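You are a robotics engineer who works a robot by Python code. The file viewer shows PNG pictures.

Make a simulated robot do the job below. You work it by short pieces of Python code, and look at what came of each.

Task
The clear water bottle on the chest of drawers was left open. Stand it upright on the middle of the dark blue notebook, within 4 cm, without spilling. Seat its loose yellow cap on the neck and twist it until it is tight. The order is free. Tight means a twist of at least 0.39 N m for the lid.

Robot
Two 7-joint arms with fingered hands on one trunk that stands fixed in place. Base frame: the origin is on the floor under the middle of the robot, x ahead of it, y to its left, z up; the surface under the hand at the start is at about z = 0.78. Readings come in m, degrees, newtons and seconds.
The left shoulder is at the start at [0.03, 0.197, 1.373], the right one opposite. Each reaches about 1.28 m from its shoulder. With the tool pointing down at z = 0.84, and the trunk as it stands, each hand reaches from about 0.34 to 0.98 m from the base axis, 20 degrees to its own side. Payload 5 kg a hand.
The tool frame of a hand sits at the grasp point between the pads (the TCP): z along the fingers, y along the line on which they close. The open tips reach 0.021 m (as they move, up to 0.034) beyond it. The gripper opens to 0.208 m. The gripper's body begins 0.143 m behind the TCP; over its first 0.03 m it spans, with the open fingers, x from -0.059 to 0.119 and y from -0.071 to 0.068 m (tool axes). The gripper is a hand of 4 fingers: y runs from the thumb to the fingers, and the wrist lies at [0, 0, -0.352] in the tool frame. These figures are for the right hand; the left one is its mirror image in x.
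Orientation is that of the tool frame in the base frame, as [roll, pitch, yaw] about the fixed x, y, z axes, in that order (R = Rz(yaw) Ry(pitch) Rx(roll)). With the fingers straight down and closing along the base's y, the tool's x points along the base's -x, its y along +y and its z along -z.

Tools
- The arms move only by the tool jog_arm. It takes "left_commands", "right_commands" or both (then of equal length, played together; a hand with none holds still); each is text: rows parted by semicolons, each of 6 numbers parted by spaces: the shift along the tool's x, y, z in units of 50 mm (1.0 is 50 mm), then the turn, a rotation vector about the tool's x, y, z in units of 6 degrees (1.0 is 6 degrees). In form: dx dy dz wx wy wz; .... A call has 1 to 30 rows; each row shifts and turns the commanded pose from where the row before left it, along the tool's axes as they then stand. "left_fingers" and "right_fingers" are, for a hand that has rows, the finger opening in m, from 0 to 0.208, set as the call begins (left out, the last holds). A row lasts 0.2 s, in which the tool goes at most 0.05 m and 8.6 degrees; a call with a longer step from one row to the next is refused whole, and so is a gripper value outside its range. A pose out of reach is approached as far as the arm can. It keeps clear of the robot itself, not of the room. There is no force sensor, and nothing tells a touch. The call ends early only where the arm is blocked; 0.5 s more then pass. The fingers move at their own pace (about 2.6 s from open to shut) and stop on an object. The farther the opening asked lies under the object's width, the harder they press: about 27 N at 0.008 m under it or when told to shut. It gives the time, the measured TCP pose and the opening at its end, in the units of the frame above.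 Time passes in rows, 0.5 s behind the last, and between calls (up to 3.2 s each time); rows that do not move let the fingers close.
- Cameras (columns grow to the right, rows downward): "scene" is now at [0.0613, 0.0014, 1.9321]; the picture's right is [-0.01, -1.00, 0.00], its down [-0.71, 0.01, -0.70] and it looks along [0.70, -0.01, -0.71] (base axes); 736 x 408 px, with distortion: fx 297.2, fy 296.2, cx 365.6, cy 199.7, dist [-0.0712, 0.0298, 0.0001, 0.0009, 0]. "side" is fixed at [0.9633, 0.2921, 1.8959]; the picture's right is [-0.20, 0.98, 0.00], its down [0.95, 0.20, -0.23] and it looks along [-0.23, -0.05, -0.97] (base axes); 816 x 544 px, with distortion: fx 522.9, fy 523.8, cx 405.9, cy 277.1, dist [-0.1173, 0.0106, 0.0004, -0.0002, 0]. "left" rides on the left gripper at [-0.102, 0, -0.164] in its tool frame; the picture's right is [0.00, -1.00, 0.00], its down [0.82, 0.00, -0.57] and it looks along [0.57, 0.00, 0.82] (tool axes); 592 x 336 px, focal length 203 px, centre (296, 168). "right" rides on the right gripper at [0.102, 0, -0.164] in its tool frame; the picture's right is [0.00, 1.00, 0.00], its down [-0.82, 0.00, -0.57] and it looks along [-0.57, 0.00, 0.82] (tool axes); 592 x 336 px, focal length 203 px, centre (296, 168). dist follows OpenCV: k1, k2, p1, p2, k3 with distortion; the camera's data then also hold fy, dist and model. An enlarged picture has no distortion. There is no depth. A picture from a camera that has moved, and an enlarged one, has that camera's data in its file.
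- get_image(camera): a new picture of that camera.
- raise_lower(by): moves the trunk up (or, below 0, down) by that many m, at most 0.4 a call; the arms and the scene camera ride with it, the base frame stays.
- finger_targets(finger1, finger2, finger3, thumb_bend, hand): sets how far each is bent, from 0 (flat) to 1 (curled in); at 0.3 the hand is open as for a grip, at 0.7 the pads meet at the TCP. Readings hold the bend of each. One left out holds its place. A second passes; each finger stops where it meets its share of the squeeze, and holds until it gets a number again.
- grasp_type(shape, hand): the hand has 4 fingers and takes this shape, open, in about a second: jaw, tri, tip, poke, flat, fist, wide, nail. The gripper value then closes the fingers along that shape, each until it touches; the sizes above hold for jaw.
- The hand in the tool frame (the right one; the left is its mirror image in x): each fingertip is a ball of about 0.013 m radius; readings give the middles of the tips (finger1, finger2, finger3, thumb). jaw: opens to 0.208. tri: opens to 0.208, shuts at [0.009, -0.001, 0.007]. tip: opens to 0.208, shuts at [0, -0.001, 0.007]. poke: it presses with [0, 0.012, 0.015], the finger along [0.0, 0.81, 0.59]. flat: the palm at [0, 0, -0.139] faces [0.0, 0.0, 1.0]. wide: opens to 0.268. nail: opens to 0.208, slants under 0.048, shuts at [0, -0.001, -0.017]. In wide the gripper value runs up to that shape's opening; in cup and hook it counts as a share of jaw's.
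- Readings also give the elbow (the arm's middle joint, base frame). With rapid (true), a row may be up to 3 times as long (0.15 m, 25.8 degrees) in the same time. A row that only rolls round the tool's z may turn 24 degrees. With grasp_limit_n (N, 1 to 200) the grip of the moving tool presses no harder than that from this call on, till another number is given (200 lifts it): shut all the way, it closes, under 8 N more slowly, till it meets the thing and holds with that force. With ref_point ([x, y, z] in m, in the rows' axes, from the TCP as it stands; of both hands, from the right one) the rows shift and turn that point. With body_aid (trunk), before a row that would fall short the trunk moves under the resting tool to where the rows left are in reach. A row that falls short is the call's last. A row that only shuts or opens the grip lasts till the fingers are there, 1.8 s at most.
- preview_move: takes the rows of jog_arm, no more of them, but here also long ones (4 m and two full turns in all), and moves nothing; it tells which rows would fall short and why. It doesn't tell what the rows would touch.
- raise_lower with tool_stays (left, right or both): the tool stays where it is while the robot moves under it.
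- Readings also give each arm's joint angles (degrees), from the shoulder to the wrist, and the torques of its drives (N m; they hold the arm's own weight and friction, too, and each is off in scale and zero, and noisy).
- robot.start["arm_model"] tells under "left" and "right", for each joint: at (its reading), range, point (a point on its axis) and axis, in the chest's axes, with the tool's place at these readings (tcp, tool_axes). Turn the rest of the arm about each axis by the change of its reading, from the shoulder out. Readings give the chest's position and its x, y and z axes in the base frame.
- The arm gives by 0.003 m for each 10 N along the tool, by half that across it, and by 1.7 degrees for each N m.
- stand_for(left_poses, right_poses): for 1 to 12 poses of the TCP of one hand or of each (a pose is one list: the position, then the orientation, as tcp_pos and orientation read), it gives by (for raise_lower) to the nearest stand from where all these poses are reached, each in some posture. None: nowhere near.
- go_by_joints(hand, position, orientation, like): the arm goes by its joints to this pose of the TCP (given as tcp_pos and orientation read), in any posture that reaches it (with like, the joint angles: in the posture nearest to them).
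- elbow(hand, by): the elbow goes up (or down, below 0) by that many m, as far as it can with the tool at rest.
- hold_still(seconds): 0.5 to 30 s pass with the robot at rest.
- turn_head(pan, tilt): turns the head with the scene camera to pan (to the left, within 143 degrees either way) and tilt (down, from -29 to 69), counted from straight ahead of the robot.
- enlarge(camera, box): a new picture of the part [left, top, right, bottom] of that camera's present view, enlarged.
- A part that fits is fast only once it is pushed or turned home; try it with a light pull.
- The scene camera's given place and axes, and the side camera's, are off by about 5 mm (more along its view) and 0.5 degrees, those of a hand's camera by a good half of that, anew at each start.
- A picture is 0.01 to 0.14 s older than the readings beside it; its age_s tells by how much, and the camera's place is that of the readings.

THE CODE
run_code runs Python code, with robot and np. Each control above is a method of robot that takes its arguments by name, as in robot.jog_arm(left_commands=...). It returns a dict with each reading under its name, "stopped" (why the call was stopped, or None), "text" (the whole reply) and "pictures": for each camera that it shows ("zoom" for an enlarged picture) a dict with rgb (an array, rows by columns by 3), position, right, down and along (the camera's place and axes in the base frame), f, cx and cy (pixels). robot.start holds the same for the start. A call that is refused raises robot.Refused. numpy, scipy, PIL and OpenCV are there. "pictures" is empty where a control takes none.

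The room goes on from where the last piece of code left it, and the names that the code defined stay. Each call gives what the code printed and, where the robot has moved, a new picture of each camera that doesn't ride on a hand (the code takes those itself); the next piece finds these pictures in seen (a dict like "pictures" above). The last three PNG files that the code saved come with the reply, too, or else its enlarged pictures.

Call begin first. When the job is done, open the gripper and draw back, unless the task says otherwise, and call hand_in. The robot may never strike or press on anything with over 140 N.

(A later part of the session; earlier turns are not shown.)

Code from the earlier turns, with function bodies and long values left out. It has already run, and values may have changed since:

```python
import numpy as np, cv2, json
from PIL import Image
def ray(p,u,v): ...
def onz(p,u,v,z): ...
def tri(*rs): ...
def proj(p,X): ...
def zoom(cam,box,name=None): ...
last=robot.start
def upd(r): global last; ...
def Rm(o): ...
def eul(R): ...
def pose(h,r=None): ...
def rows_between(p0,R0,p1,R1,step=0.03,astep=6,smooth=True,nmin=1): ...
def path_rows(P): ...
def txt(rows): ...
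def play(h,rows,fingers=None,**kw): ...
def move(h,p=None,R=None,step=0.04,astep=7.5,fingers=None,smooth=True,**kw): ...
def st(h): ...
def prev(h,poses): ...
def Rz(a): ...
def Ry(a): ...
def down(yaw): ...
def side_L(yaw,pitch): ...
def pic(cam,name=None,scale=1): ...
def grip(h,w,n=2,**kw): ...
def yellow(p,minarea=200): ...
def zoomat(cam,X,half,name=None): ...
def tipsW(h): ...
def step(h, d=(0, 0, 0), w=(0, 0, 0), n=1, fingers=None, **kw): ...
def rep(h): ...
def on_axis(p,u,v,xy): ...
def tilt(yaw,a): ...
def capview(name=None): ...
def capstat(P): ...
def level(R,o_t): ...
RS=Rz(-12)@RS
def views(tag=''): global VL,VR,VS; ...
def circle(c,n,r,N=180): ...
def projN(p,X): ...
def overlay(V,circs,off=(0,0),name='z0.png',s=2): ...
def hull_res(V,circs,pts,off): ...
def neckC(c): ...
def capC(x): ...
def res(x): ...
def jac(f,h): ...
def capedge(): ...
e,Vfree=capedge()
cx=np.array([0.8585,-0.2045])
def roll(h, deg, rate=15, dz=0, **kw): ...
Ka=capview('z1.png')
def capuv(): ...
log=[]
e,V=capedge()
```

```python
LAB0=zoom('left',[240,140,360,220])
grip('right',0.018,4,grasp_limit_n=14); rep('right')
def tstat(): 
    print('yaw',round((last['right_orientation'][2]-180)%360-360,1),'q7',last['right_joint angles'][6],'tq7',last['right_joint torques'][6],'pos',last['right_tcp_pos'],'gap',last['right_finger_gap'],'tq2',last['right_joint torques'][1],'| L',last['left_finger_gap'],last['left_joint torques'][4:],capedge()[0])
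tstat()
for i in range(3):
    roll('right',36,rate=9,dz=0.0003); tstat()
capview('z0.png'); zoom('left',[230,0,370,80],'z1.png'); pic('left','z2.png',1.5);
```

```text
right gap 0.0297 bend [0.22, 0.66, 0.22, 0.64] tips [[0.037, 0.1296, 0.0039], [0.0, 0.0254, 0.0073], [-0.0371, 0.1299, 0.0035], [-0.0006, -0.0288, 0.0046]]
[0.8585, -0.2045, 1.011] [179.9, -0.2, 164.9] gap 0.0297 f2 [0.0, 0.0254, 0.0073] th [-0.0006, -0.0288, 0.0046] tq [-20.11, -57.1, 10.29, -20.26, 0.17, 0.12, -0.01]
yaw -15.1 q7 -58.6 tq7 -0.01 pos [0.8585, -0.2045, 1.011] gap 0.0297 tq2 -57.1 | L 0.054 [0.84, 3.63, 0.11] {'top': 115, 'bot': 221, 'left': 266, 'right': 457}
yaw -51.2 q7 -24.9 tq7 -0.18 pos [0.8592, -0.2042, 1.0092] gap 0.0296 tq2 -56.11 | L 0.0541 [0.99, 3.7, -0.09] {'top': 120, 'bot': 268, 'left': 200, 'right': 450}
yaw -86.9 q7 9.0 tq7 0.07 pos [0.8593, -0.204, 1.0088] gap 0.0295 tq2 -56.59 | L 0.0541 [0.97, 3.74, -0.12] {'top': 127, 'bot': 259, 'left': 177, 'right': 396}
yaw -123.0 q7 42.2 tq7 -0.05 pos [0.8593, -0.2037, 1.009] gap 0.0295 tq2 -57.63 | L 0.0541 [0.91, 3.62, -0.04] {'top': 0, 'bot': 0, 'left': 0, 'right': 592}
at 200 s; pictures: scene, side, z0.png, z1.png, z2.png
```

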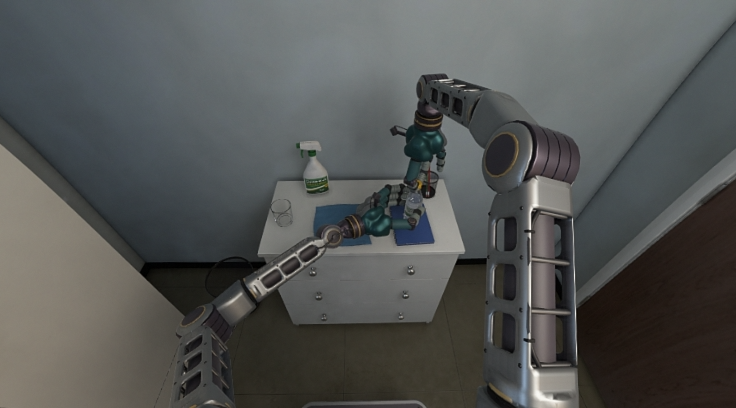

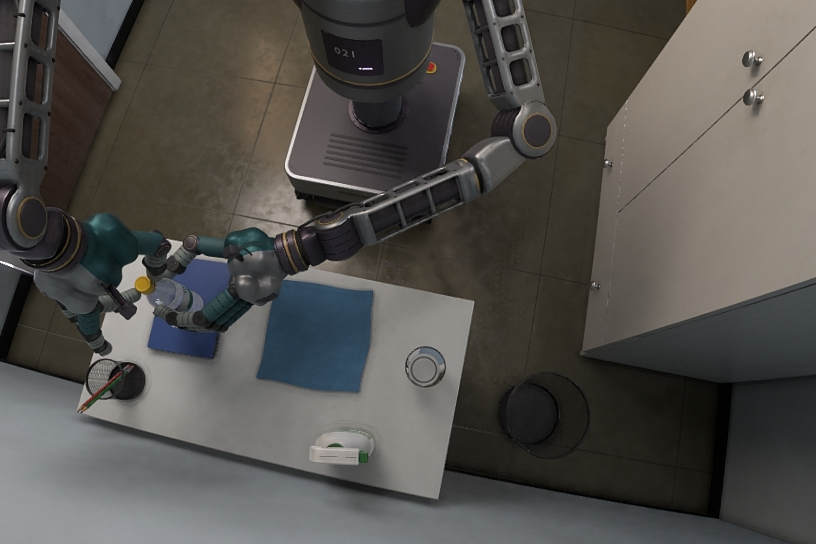

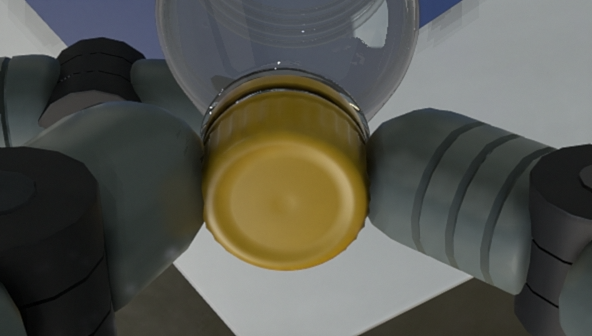

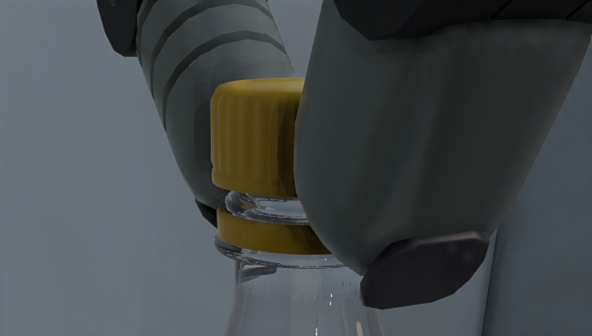

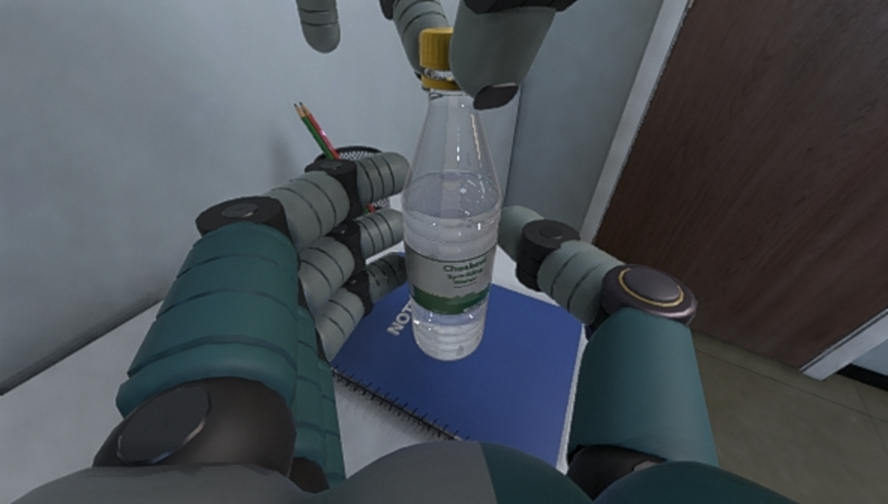

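```python
for i in range(3):
    roll('right',36,rate=9,dz=0.0003); tstat()
capview('z0.png'); zoom('left',[230,0,370,80],'z1.png'); pic('left','z2.png',1.5);
```

```text
yaw -159.4 q7 75.6 tq7 -0.15 pos [0.858, -0.2041, 1.0085] gap 0.0295 tq2 -55.01 | L 0.0541 [0.85, 3.61, 0.0] {'top': 0, 'bot': 0, 'left': 0, 'right': 592}
yaw -194.8 q7 108.0 tq7 0.02 pos [0.8579, -0.2051, 1.0098] gap 0.0295 tq2 -55.07 | L 0.0544 [0.87, 3.72, -0.01] {'top': 141, 'bot': 213, 'left': 274, 'right': 449}
yaw -231.2 q7 141.4 tq7 -0.05 pos [0.8576, -0.2046, 1.0099] gap 0.0294 tq2 -55.5 | L 0.0544 [1.0, 3.5, -0.06] {'top': 146, 'bot': 276, 'left': 202, 'right': 444}
at 204 s; pictures: scene, side, z0.png, z1.png, z2.png
```

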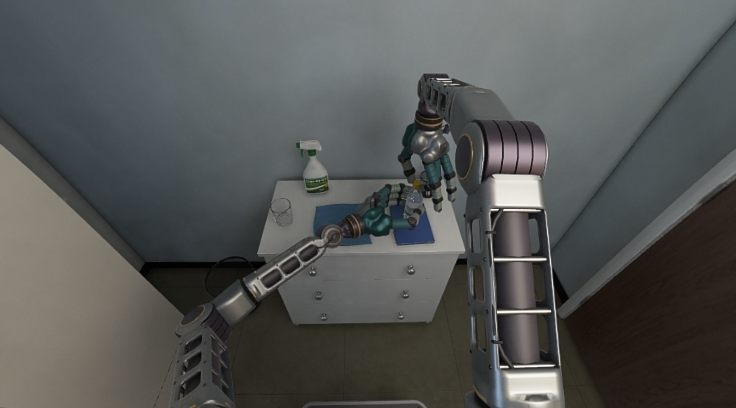

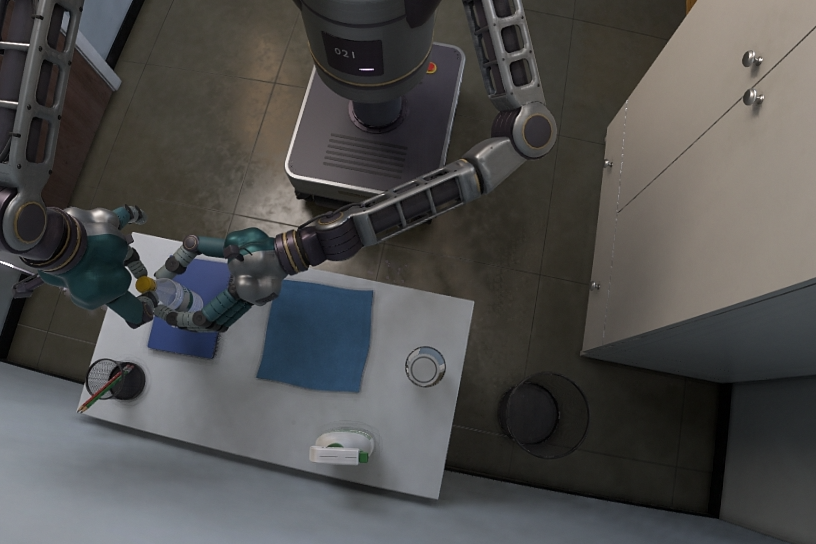

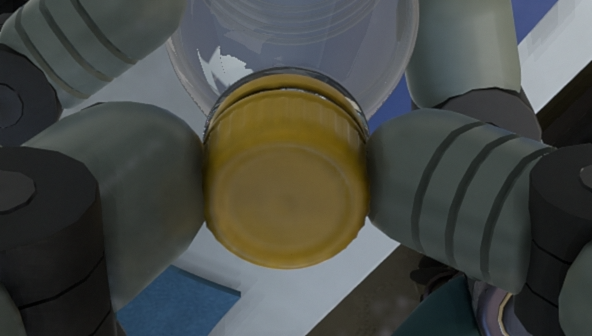

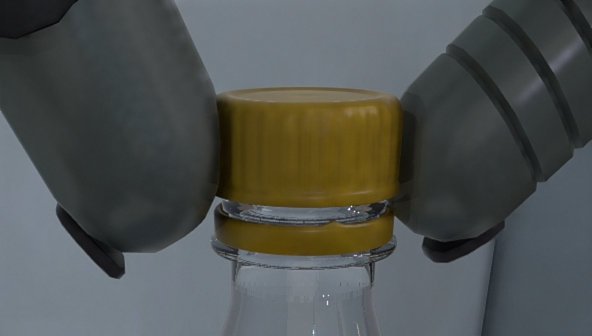

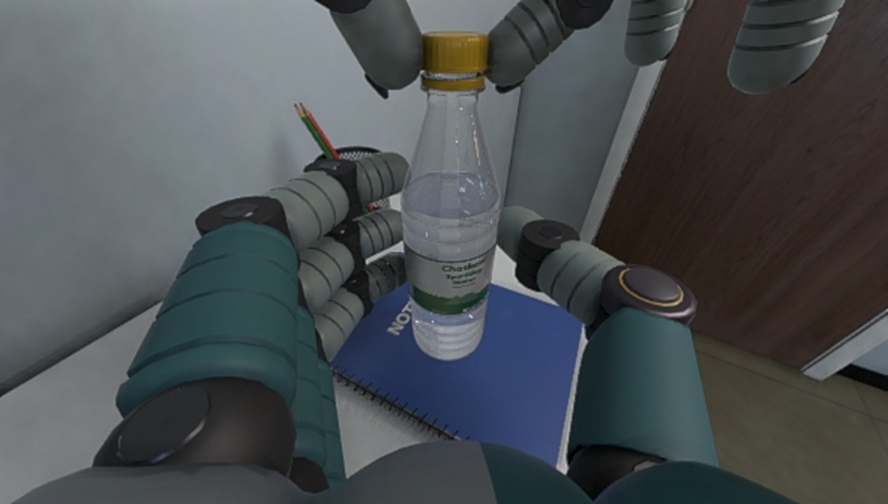

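```python
def tq(n=6):
    T=[];L=[];Y=[]
    for i in range(n):
        r=upd(robot.hold_still(seconds=0.5)); T.append(r['right_joint torques']); L.append(r['left_joint torques']); Y.append(r['right_orientation'][2])
    T=np.array(T);L=np.array(L)
    print('  tq7 %.3f +- %.3f'%(T[:,6].mean(),T[:,6].std()/np.sqrt(n)),'R',T.mean(0).round(2),'L',L.mean(0).round(2)); return T[:,6].mean()
tq()
grip('right',0.046,3,grasp_limit_n=14)
roll('right',-216,rate=22)
step('right',(0,0,-0.0006)); rep('right'); print(capuv())
tq()
grip('right',0.018,4,grasp_limit_n=27); rep('right'); tstat()
t0=tq()
capview('z0.png'); zoom('left',[230,0,370,80],'z1.png');
```

```text
tq7 -0.055 +- 0.012 R [-22.14 -55.4    1.09 -23.7    0.4    0.24  -0.06] L [-13.87 -29.67  24.08  11.88   0.94   3.49  -0.03]
right gap 0.0471 bend [0.0, 0.61, 0.0, 0.61] tips [[0.0374, 0.1643, -0.0186], [-0.0002, 0.036, 0.0082], [-0.0372, 0.163, -0.0167], [0.0002, -0.0385, 0.0054]]
[0.8586, -0.2046, 1.0084] [179.9, -0.3, 165.3] gap 0.0472 f2 [-0.0002, 0.036, 0.0082] th [0.0002, -0.0385, 0.0054] tq [-21.0, -55.63, 10.63, -18.74, 0.54, -0.24, 0.03]
(np.float64(295.0), 268, 168)
  tq7 -0.050 +- 0.028 R [-20.77 -55.46  11.27 -19.03   0.57  -0.16  -0.05] L [-13.7  -29.76  24.74  11.88   0.98   3.63  -0.04]
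right gap 0.0311 bend [0.25, 0.66, 0.15, 0.64] tips [[0.0364, 0.1247, 0.0059], [-0.0004, 0.0245, 0.0067], [-0.0369, 0.1399, -0.0008], [-0.0002, -0.0274, 0.0043]]
[0.8588, -0.2046, 1.0085] [179.8, -0.2, 165.3] gap 0.0311 f2 [-0.0004, 0.0245, 0.0067] th [-0.0002, -0.0274, 0.0043] tq [-20.74, -58.08, 11.11, -19.36, 0.12, 0.22, -0.01]
yaw -14.7 q7 -59.1 tq7 -0.01 pos [0.8588, -0.2046, 1.0085] gap 0.0311 tq2 -58.08 | L 0.0543 [0.87, 3.78, 0.01] {'top': 144, 'bot': 275, 'left': 254, 'right': 446}
  tq7 -0.015 +- 0.012 R [-20.26 -57.7   10.75 -19.93   0.05   0.25  -0.02] L [-12.67 -30.3   24.7   11.25   0.93   3.79   0.05]
at 221 s; pictures: scene, side, z0.png, z1.png
```

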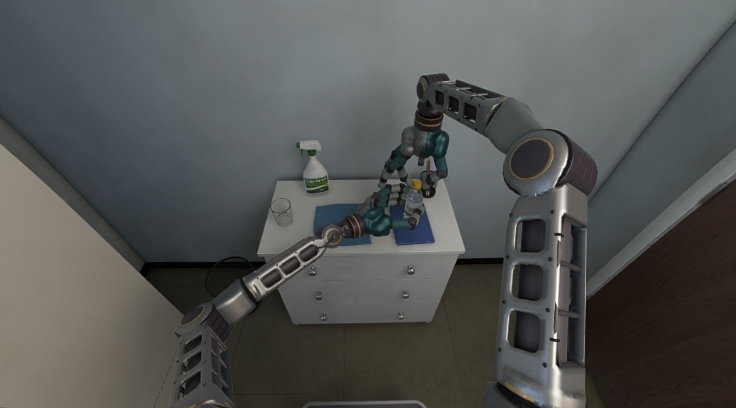

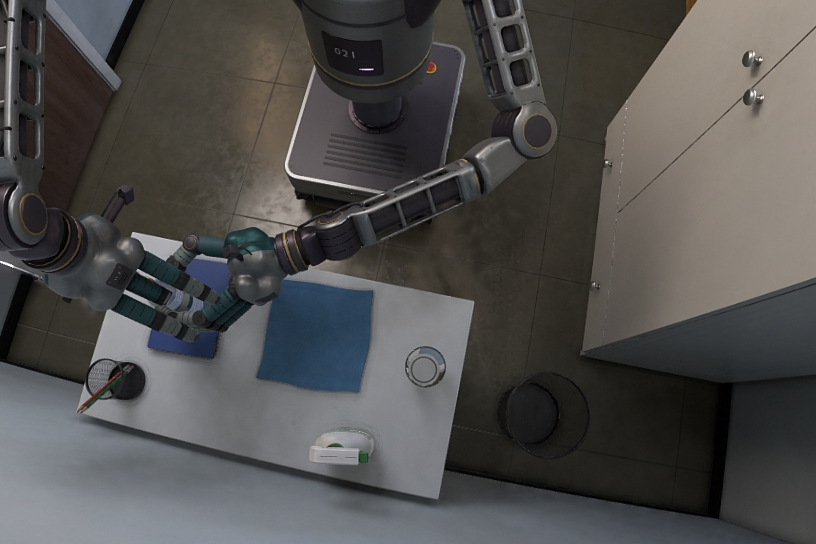

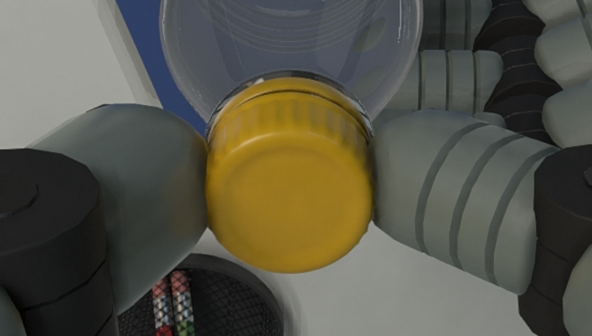

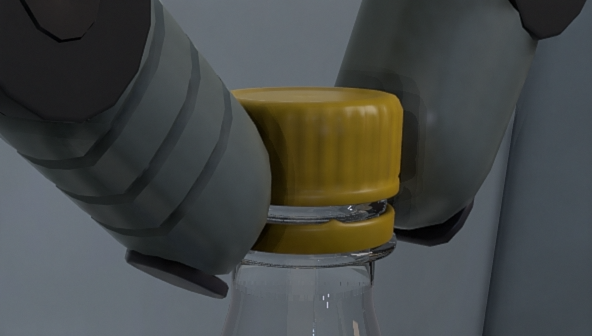

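```python
for i in range(16):
    roll('right',12,rate=6,dz=0.00008); tstat()
    if abs(last['right_joint torques'][6]+0.045)>0.2:
        if abs(tq(3)+0.045)>0.15: break
capview('z0.png'); zoom('left',[230,0,370,80],'z1.png'); pic('left','z2.png',1.5);
```

```text
yaw -26.7 q7 -48.0 tq7 -0.02 pos [0.8586, -0.2044, 1.0088] gap 0.0308 tq2 -59.3 | L 0.0546 [0.85, 4.06, 0.01] {'top': 146, 'bot': 276, 'left': 230, 'right': 442}
yaw -39.1 q7 -36.2 tq7 -0.03 pos [0.8581, -0.2039, 1.0088] gap 0.0307 tq2 -59.04 | L 0.0546 [0.97, 3.9, 0.1] {'top': 147, 'bot': 291, 'left': 210, 'right': 443}
yaw -51.0 q7 -25.1 tq7 -0.01 pos [0.8588, -0.2032, 1.0086] gap 0.0307 tq2 -59.99 | L 0.0552 [0.98, 3.6, 0.05] {'top': 147, 'bot': 291, 'left': 188, 'right': 434}
yaw -62.7 q7 -13.7 tq7 0.21 pos [0.8585, -0.2036, 1.0084] gap 0.0302 tq2 -60.52 | L 0.0552 [0.99, 3.84, 0.02] {'top': 148, 'bot': 279, 'left': 174, 'right': 422}
  tq7 0.213 +- 0.028 R [-21.32 -59.79   9.56 -22.21   0.36   0.4    0.21] L [-12.14 -30.21  24.65  10.25   0.84   3.97   0.  ]
at 226 s; pictures: scene, side, z0.png, z1.png, z2.png
```

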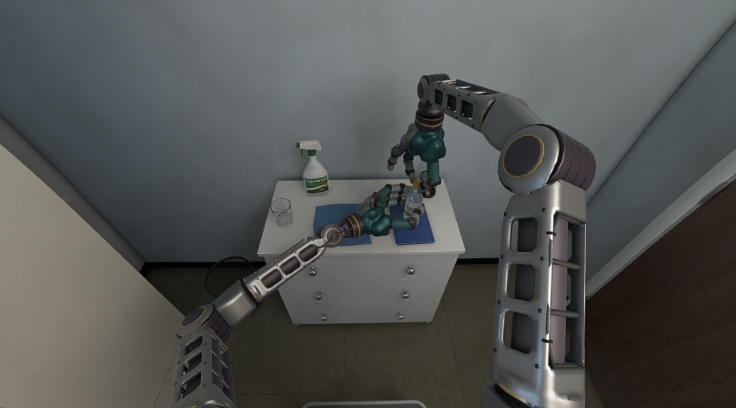

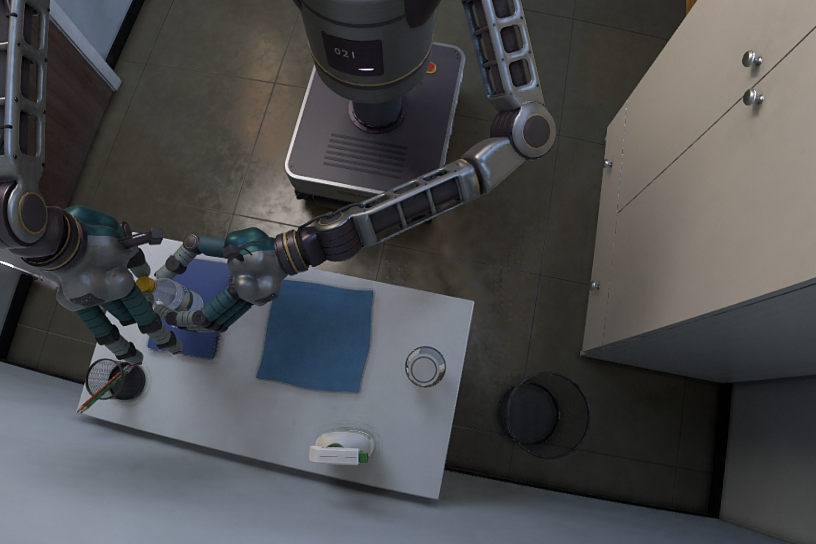

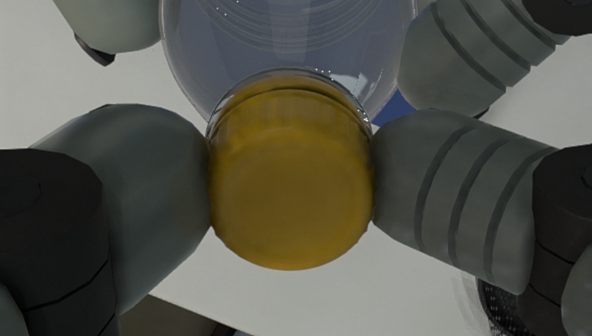

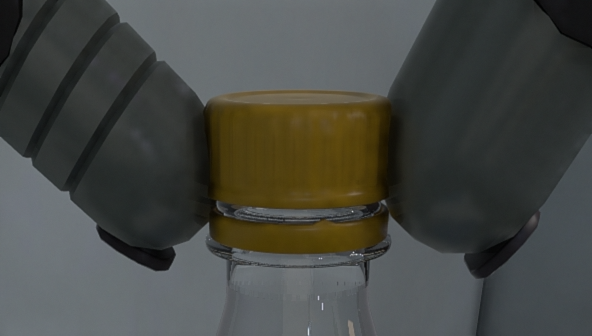

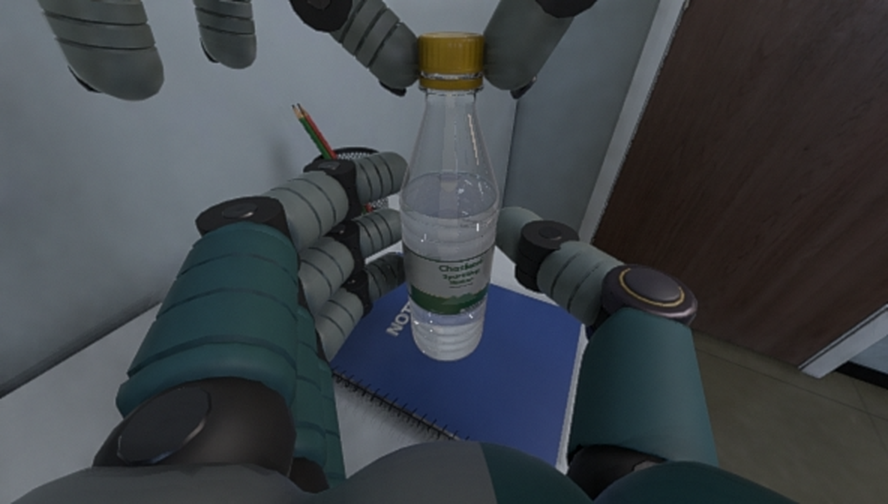

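```python
grip('right',0.040,3,grasp_limit_n=27)
roll('right',-16,rate=8)
step('right',(0,0,0.002)); rep('right')
b0=tq(8)
grip('right',0.018,4,grasp_limit_n=27); rep('right'); tstat()
LAB1=zoom('left',[240,140,360,220])
for i in range(10):
    roll('right',3,rate=3); tstat()
    t=tq(3)-b0
    if t>0.52: break
print(last['right_fingertips'])
capview('z0.png'); zoom('left',[230,0,370,80],'z1.png'); LAB2=zoom('left',[240,140,360,220])
Image.fromarray(np.vstack([LAB0['rgb'],LAB1['rgb'],LAB2['rgb']])).save('z2.png')
```

```text
right gap 0.0393 bend [0.0, 0.62, 0.01, 0.62] tips [[0.0366, 0.164, -0.0204], [-0.0008, 0.0321, 0.0091], [-0.037, 0.1605, -0.0163], [0.0003, -0.0352, 0.0057]]
[0.8569, -0.2045, 1.0108] [179.7, -0.4, 132.8] gap 0.0393 f2 [-0.0008, 0.0321, 0.0091] th [0.0003, -0.0352, 0.0057] tq [-21.2, -54.13, 9.32, -19.82, 0.65, -0.22, 0.07]
  tq7 -0.029 +- 0.018 R [-20.72 -55.16   9.89 -19.9    0.49  -0.29  -0.03] L [-13.21 -29.99  24.92  11.71   0.93   3.74  -0.04]
right gap 0.027 bend [0.17, 0.66, 0.14, 0.65] tips [[0.0369, 0.1373, 0.0011], [0.0, 0.0248, 0.0083], [-0.0367, 0.1409, -0.0007], [0.0004, -0.0276, 0.004]]
[0.8593, -0.204, 1.0108] [179.6, -0.4, 133.2] gap 0.027 f2 [0.0, 0.0248, 0.0083] th [0.0004, -0.0276, 0.004] tq [-20.82, -57.28, 9.69, -20.14, 0.23, 0.09, -0.02]
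yaw -46.8 q7 -28.7 tq7 -0.02 pos [0.8593, -0.204, 1.0108] gap 0.027 tq2 -57.28 | L 0.0547 [1.03, 3.66, -0.05] {'top': 149, 'bot': 294, 'left': 202, 'right': 442}
yaw -49.7 q7 -26.0 tq7 0.04 pos [0.8596, -0.2042, 1.0112] gap 0.027 tq2 -59.03 | L 0.0547 [0.97, 4.02, 0.02] {'top': 149, 'bot': 280, 'left': 198, 'right': 440}
  tq7 0.107 +- 0.014 R [-21.68 -59.88  10.13 -22.35   0.26   0.24   0.11] L [-11.89 -30.59  25.13  10.61   0.87   3.93  -0.02]
yaw -52.7 q7 -23.3 tq7 0.1 pos [0.8575, -0.205, 1.0117] gap 0.0271 tq2 -60.3 | L 0.0547 [1.02, 3.81, -0.02] {'top': 150, 'bot': 294, 'left': 197, 'right': 441}
  tq7 0.143 +- 0.005 R [-21.74 -60.09  10.25 -22.32   0.31   0.37   0.14] L [-12.09 -30.19  24.83  10.8    0.94   3.95   0.04]
yaw -55.4 q7 -20.7 tq7 0.17 pos [0.8583, -0.2035, 1.0109] gap 0.0271 tq2 -58.69 | L 0.0547 [1.05, 4.04, 0.0] {'top': 151, 'bot': 282, 'left': 194, 'right': 437}
  tq7 0.203 +- 0.005 R [-21.44 -57.93   9.79 -21.15   0.42   0.42   0.2 ] L [-12.64 -30.67  25.93  11.     1.     4.26   0.2 ]
yaw -58.8 q7 -17.5 tq7 0.25 pos [0.8583, -0.2036, 1.0108] gap 0.027 tq2 -57.18 | L 0.0547 [1.11, 4.46, 0.09] {'top': 151, 'bot': 295, 'left': 187, 'right': 434}
  tq7 0.220 +- 0.017 R [-21.46 -57.16  10.29 -20.47   0.65   0.36   0.22] L [-13.95 -30.27  25.5   11.87   1.03   4.33   0.06]
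yaw -61.2 q7 -15.3 tq7 0.15 pos [0.859, -0.204, 1.0108] gap 0.0268 tq2 -57.64 | L 0.0547 [1.16, 4.14, 0.0] {'top': 151, 'bot': 295, 'left': 182, 'right': 432}
  tq7 0.237 +- 0.038 R [-21.58 -57.61  10.19 -21.33   0.62   0.02   0.24] L [-13.75 -29.78  25.14  12.28   1.11   4.18  -0.02]
yaw -64.1 q7 -12.6 tq7 0.28 pos [0.8588, -0.2038, 1.0094] gap 0.0267 tq2 -58.43 | L 0.0547 [1.13, 4.05, -0.12] {'top': 152, 'bot': 296, 'left': 176, 'right': 428}
  tq7 0.297 +- 0.029 R [-22.33 -57.85  10.24 -21.71   0.78  -0.24   0.3 ] L [-14.16 -29.99  25.19  12.4    1.03   4.    -0.1 ]
yaw -67.1 q7 -9.7 tq7 0.27 pos [0.8585, -0.2039, 1.0093] gap 0.0267 tq2 -57.79 | L 0.0547 [1.02, 4.25, -0.05] {'top': 152, 'bot': 297, 'left': 174, 'right': 424}
  tq7 0.337 +- 0.003 R [-21.74 -57.69  10.01 -21.1    0.66   0.11   0.34] L [-13.54 -30.35  25.8   12.34   1.05   4.35   0.06]
yaw -70.2 q7 -6.9 tq7 0.34 pos [0.8583, -0.2036, 1.0103] gap 0.0267 tq2 -57.03 | L 0.0547 [1.12, 4.2, -0.02] {'top': 153, 'bot': 283, 'left': 171, 'right': 416}
  tq7 0.313 +- 0.007 R [-21.81 -58.07   9.79 -22.11   0.64   0.01   0.31] L [-13.58 -30.51  25.05  12.31   1.05   4.16   0.01]
yaw -73.0 q7 -4.3 tq7 0.3 pos [0.8583, -0.2032, 1.0097] gap 0.0267 tq2 -57.53 | L 0.0547 [1.12, 4.13, -0.1] {'top': 155, 'bot': 286, 'left': 165, 'right': 415}
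  tq7 0.387 +- 0.020 R [-21.76 -57.08   9.6  -21.48   0.73  -0.07   0.39] L [-14.07 -30.28  24.66  12.99   0.99   4.1   -0.08]
yaw -76.2 q7 -1.5 tq7 0.46 pos [0.8588, -0.2026, 1.0112] gap 0.0267 tq2 -57.89 | L 0.0547 [1.03, 4.2, -0.13] {'top': 157, 'bot': 288, 'left': 160, 'right': 404}
  tq7 0.417 +- 0.039 R [-22.12 -57.98   9.35 -22.29   0.63   0.06   0.42] L [-13.18 -30.05  25.43  12.41   0.96   4.13  -0.03]
[[0.0369, 0.128, 0.0048], [0.0, 0.0248, 0.0083], [-0.0371, 0.1418, -0.0019], [-0.0006, -0.0271, 0.0054]]
at 257 s; pictures: scene, side, z0.png, z1.png, z2.png
```

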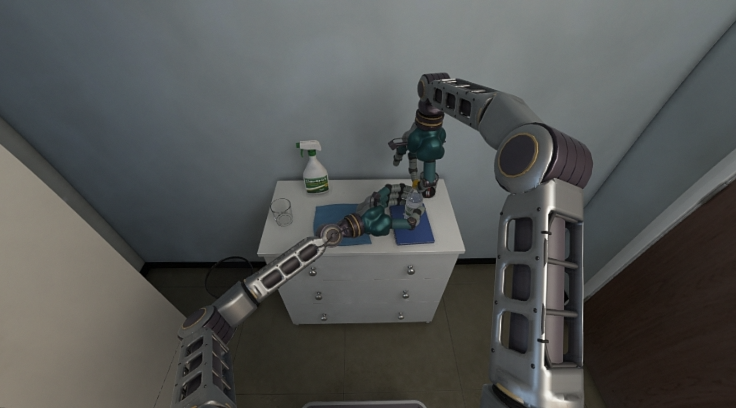

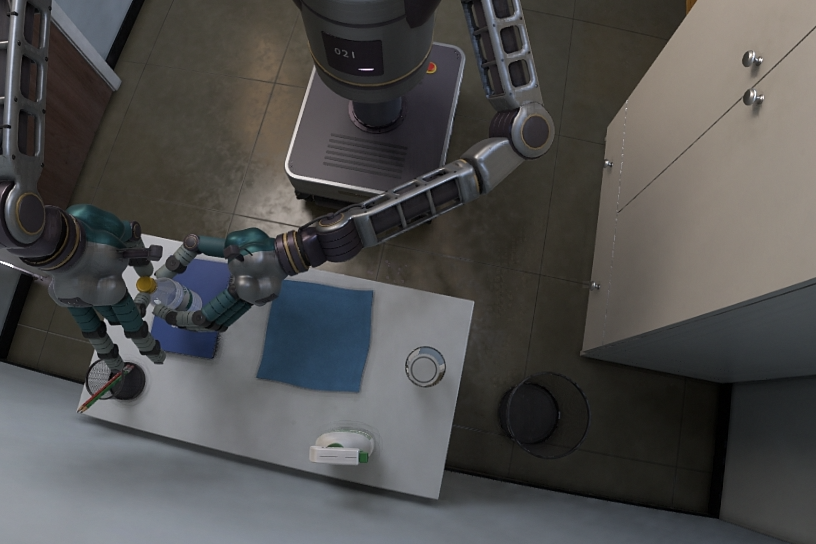

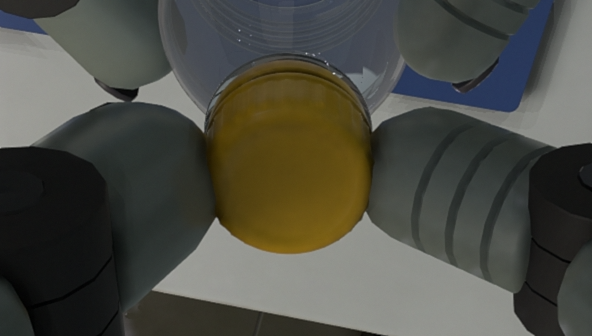

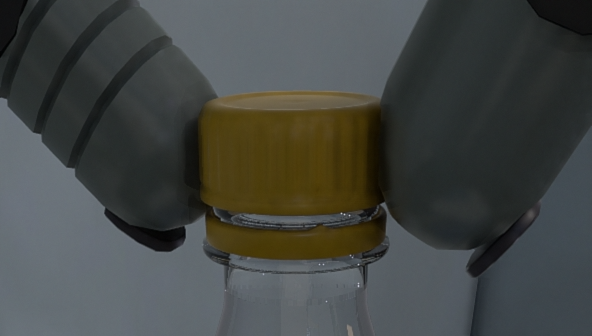

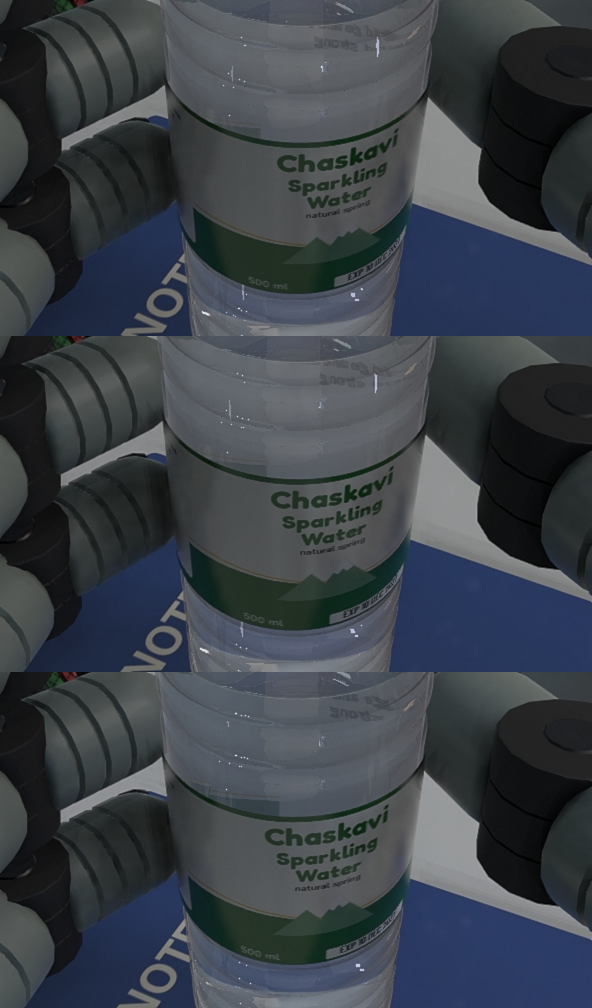

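```python
b0=-0.04
for i in range(6):
    roll('right',3,rate=3); tstat()
    t=tq(4)-b0; print('   net',round(t,3))
    if t>0.56 or last['right_finger_gap']<0.025: break
print(last['right_fingertips'])
capview('z0.png'); zoom('left',[230,0,370,80],'z1.png'); LAB3=zoom('left',[240,140,360,220])
Image.fromarray(np.vstack([LAB2['rgb'],LAB3['rgb']])).save('z2.png')
```

```text
yaw -79.2 q7 1.4 tq7 0.45 pos [0.8583, -0.2024, 1.0111] gap 0.0267 tq2 -57.45 | L 0.0547 [1.14, 4.24, 0.0] {'top': 157, 'bot': 288, 'left': 159, 'right': 396}
  tq7 0.468 +- 0.010 R [-21.73 -57.26   8.86 -21.92   0.58  -0.04   0.47] L [-13.57 -30.38  25.21  12.23   1.03   4.12  -0.08]
   net 0.508
yaw -81.8 q7 3.7 tq7 0.32 pos [0.8584, -0.2025, 1.0113] gap 0.0267 tq2 -57.25 | L 0.0547 [1.13, 4.25, -0.07] {'top': 158, 'bot': 183, 'left': 157, 'right': 396}
  tq7 0.495 +- 0.030 R [-20.97 -57.75   8.7  -21.81   0.58   0.18   0.5 ] L [-13.   -29.65  25.43  12.1    0.98   4.29  -0.07]
   net 0.535
yaw -84.8 q7 6.4 tq7 0.15 pos [0.8584, -0.2025, 1.0112] gap 0.0267 tq2 -57.6 | L 0.0548 [1.02, 4.34, -0.05] {'top': 157, 'bot': 287, 'left': 157, 'right': 387}
  tq7 0.410 +- 0.018 R [-21.36 -57.53   8.5  -21.57   0.44   0.31   0.41] L [-12.2  -30.33  25.5   10.72   0.9    4.34  -0.  ]
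   net 0.45
yaw -88.3 q7 10.0 tq7 0.1 pos [0.8586, -0.2031, 1.0114] gap 0.0267 tq2 -57.16 | L 0.0548 [0.79, 3.63, -0.13] {'top': 158, 'bot': 288, 'left': 159, 'right': 387}
  tq7 0.110 +- 0.006 R [-22.21 -56.86   9.   -21.68   0.74   0.19   0.11] L [-13.29 -30.08  23.88  11.01   0.76   3.64  -0.06]
   net 0.15
yaw -91.5 q7 12.8 tq7 0.1 pos [0.8586, -0.2026, 1.0114] gap 0.0264 tq2 -57.22 | L 0.0548 [0.87, 3.37, -0.17] {'top': 159, 'bot': 304, 'left': 160, 'right': 384}
  tq7 0.203 +- 0.017 R [-23.1  -56.63   9.02 -21.92   1.    -0.15   0.2 ] L [-15.16 -28.79  22.9   12.14   0.94   3.14  -0.1 ]
   net 0.243
yaw -94.5 q7 15.5 tq7 0.25 pos [0.8587, -0.2027, 1.0115] gap 0.0263 tq2 -55.27 | L 0.0548 [0.98, 3.14, -0.14] {'top': 131, 'bot': 132, 'left': 155, 'right': 378}
  tq7 0.283 +- 0.011 R [-23.35 -56.03   9.6  -21.87   1.15  -0.37   0.28] L [-15.58 -28.65  23.11  13.11   0.97   3.18  -0.15]
   net 0.322
[[0.0377, 0.1258, 0.0063], [0.0, 0.0248, 0.0083], [-0.0371, 0.1418, -0.0019], [-0.0006, -0.0271, 0.0054]]
at 273 s; pictures: scene, side, z0.png, z1.png, z2.png
```

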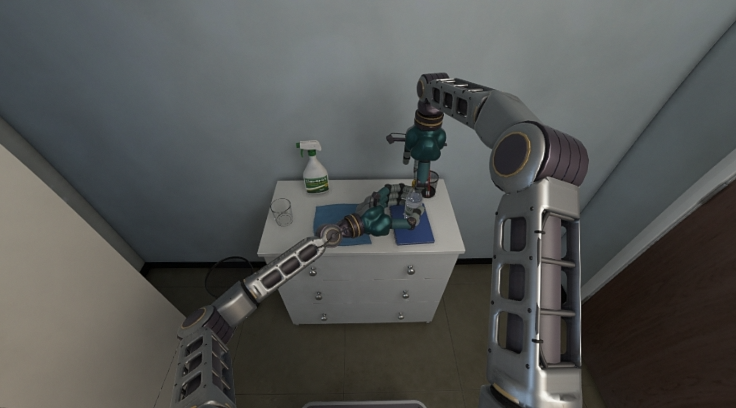

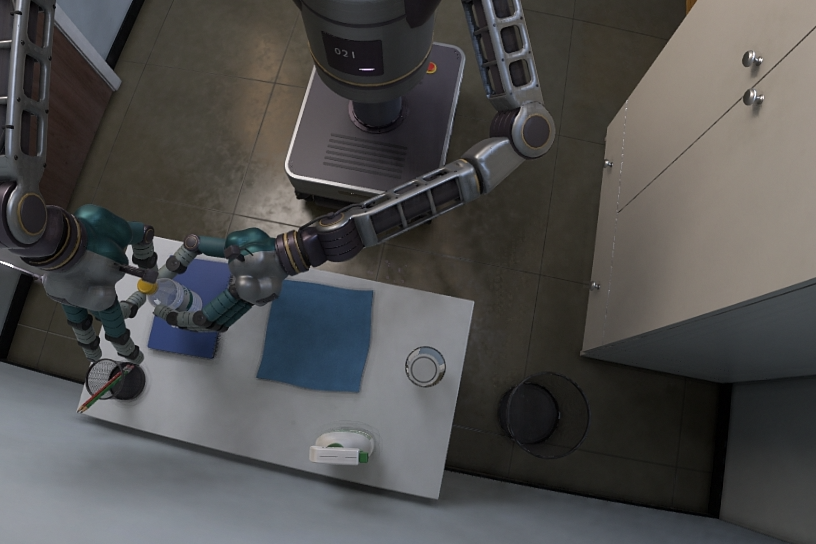

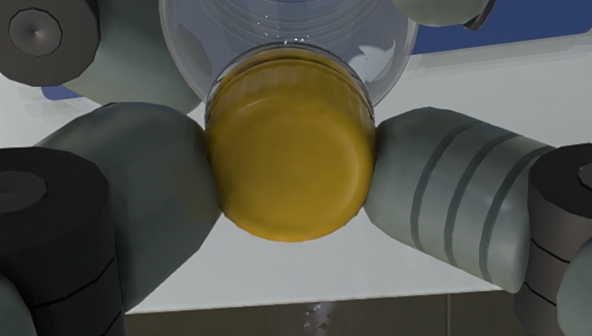

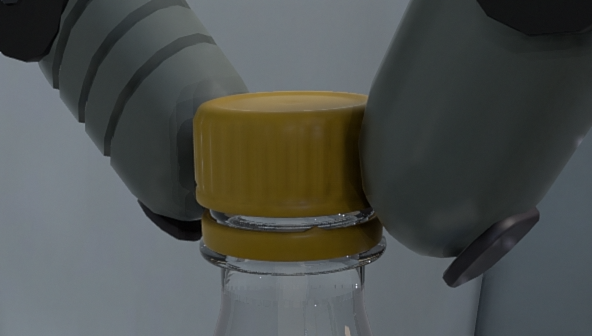

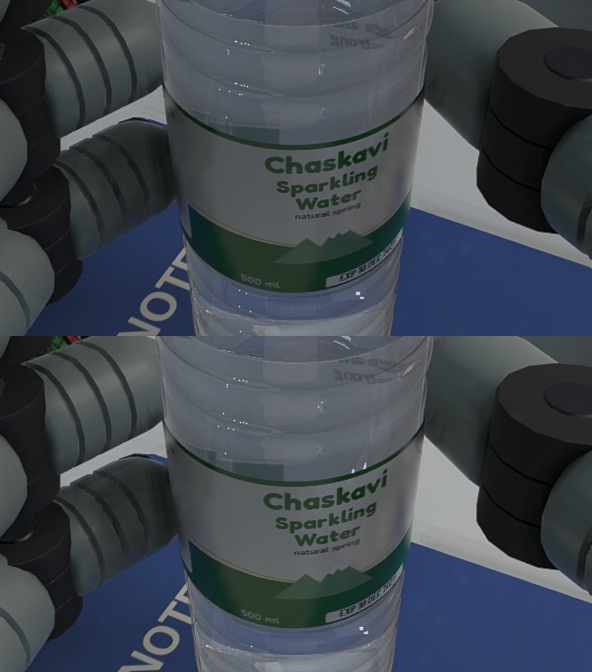

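```python
grip('right',0.046,3,grasp_limit_n=27); rep('right')
roll('right',-48,rate=12); rep('right'); print(capuv())
b0=tq(8)
F0=zoom('left',[260,8,340,54],'z0.png')
capview('z1.png')
pic('left','z2.png',1.5); rep('left')
```

```text
right gap 0.0455 bend [0.0, 0.61, 0.0, 0.61] tips [[0.0367, 0.1636, -0.0191], [0.0001, 0.0357, 0.0076], [-0.0366, 0.1627, -0.0181], [0.0003, -0.0379, 0.0056]]
[0.8592, -0.2039, 1.0105] [179.9, -0.2, 85.1] gap 0.0455 f2 [0.0001, 0.0357, 0.0076] th [0.0003, -0.0379, 0.0056] tq [-21.23, -54.41, 7.76, -21.01, 0.35, -0.24, -0.04]
[0.8595, -0.2036, 1.0109] [179.9, 0.0, 133.7] gap 0.0454 f2 [0.0001, 0.0357, 0.0076] th [0.0003, -0.0379, 0.0056] tq [-20.96, -55.49, 9.28, -19.74, 0.44, -0.31, -0.18]
(np.float64(297.5), 258, 167)
  tq7 -0.060 +- 0.014 R [-20.98 -55.31   9.96 -19.75   0.48  -0.31  -0.06] L [-12.58 -30.09  23.82  10.77   0.78   3.27  -0.05]
[0.8565, -0.1988, 0.905] [179.6, 85.1, 119.8] gap 0.0548 f2 [0.0002, 0.0387, 0.0082] th [-0.0002, -0.0441, 0.0066] tq [-12.97, -30.5, 23.75, 10.79, 0.77, 3.3, -0.07]
at 281 s; pictures: scene, side, z0.png, z1.png, z2.png
```

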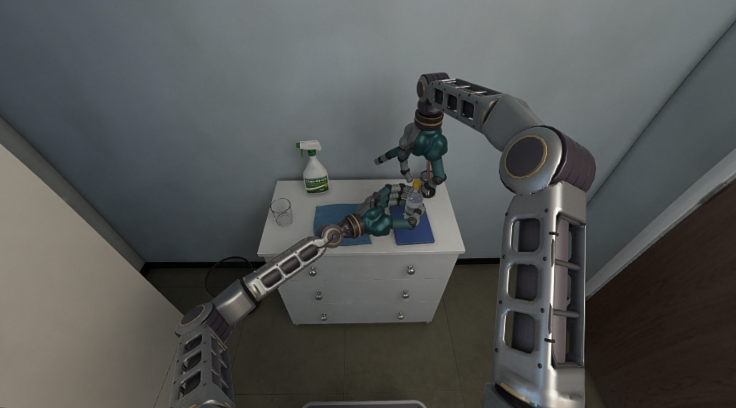

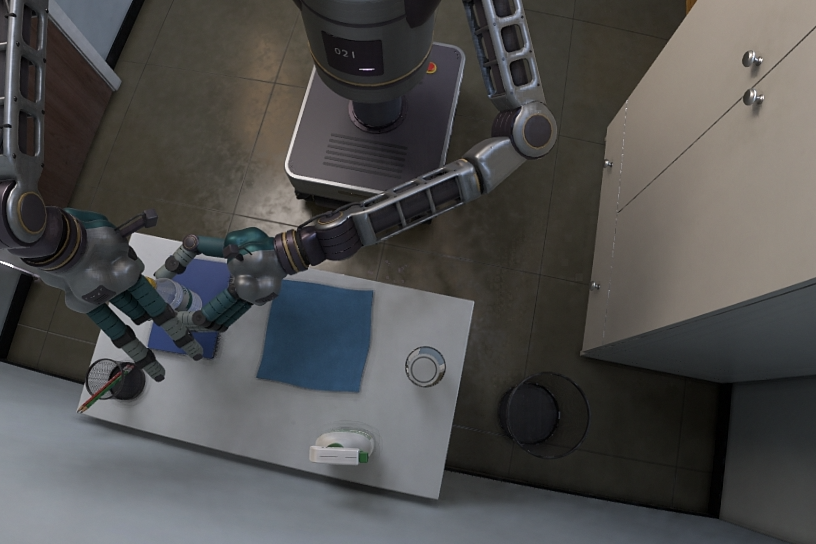

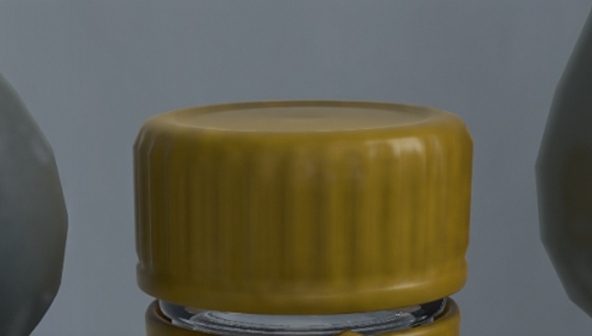

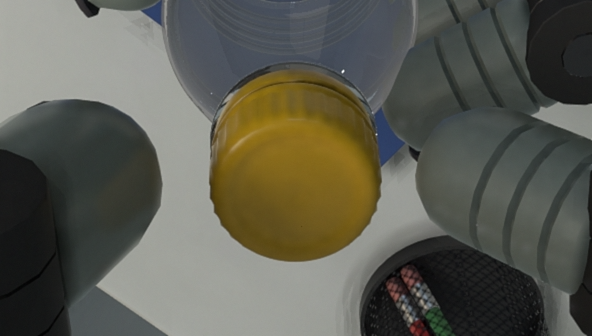

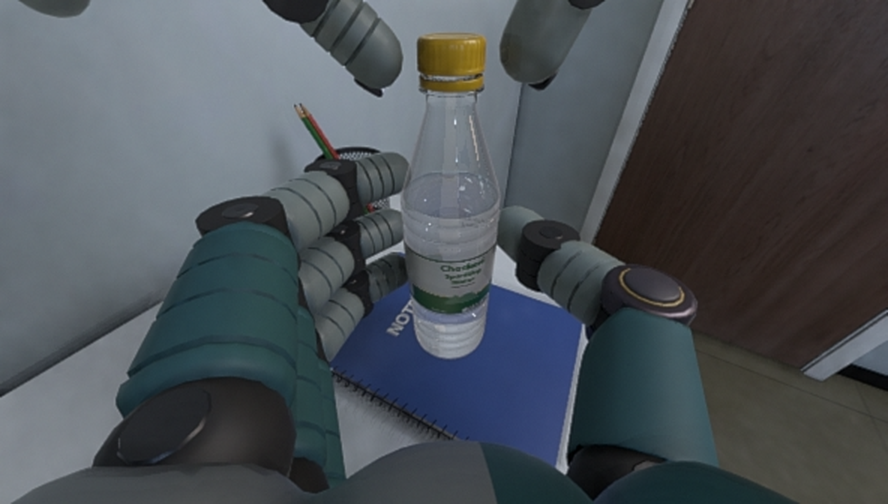

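```python
p,R=pose('right')
step('right',0.0009*R[:,0]+0.0008*R[:,1]+[0,0,-0.0007]); print(capuv())
b0=-0.045
grip('right',0.018,4,grasp_limit_n=27); rep('right')
frames=[]
def snap(t):
    V=zoom('left',[250,14,350,71]); Lb=zoom('left',[240,140,360,220]); frames.append((t,(last['right_orientation'][2]-180),V['rgb'].copy(),Lb['rgb'].copy()))
snap(tq(2)-b0)
for i in range(9):
    roll('right',3,rate=3)
    t=tq(3)-b0; print('   yaw',round(last['right_orientation'][2]-180,1),'net',round(t,3),last['right_finger_gap'],last['right_tcp_pos']); snap(t)
    if t>0.50: break
def strip(fr):
    out=[]
    for t,yw,im,lb in fr:
        a=im[95:185].astype(float).mean(0,keepdims=True).repeat(40,0); c=im[262:282].astype(float)
        s=np.vstack([a,c]); s=np.clip(s*1.9,0,255).astype(np.uint8)[:,140:480]
        s=cv2.resize(s,None,fx=3,fy=1,interpolation=cv2.INTER_CUBIC); cv2.putText(s,f'{t:.2f} {yw:.0f}',(5,25),0,0.7,(255,255,255),2); out.append(s)
    return np.vstack(out)
Image.fromarray(strip(frames)).save('z0.png')
Image.fromarray(np.vstack([frames[0][2],frames[-1][2]])).save('z1.png')
capview('z2.png');
```

```text
(np.float64(290.0), 261, 166)
right gap 0.0271 bend [0.25, 0.65, 0.24, 0.65] tips [[0.0363, 0.1252, 0.0061], [0.0001, 0.0241, 0.0085], [-0.0366, 0.1271, 0.0054], [-0.001, -0.0267, 0.0044]]
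[0.8591, -0.201, 1.0099] [179.6, -0.2, 133.1] gap 0.0271 f2 [0.0001, 0.0241, 0.0085] th [-0.001, -0.0267, 0.0044] tq [-22.11, -59.26, 10.65, -22.5, 0.17, -0.05, -0.03]
  tq7 -0.080 +- 0.000 R [-22.06 -60.1   10.96 -22.4    0.2   -0.14  -0.08] L [-12.82 -30.1   23.51  10.7    0.7    3.22  -0.06]
  tq7 0.043 +- 0.017 R [-21.7  -59.96  10.53 -22.44   0.31  -0.17   0.04] L [-12.22 -29.08  23.48  10.87   0.81   3.14  -0.08]
   yaw -49.6 net 0.088 0.0271 [0.8593, -0.2011, 1.0099]
  tq7 0.200 +- 0.033 R [-22.64 -60.51  10.76 -22.95   0.3   -0.34   0.2 ] L [-12.62 -29.43  23.01  10.61   0.83   3.06  -0.1 ]
   yaw -52.6 net 0.245 0.0271 [0.8582, -0.2024, 1.0091]
  tq7 0.340 +- 0.005 R [-22.1  -60.61  10.44 -23.38   0.28  -0.28   0.34] L [-12.59 -29.54  23.33  11.05   0.85   3.16  -0.09]
   yaw -55.1 net 0.385 0.0271 [0.8579, -0.2026, 1.0091]
  tq7 0.443 +- 0.017 R [-22.37 -59.68  10.35 -22.46   0.46  -0.16   0.44] L [-12.89 -29.54  23.85  11.42   0.9    3.55  -0.06]
   yaw -58.2 net 0.488 0.0271 [0.8585, -0.2021, 1.0105]
  tq7 0.467 +- 0.050 R [-22.1  -59.33  10.08 -22.8    0.51  -0.28   0.47] L [-12.7  -29.28  23.87  11.84   0.9    3.63  -0.06]
   yaw -60.7 net 0.512 0.0271 [0.859, -0.2022, 1.0106]
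at 295 s; pictures: scene, side, z0.png, z1.png, z2.png
```

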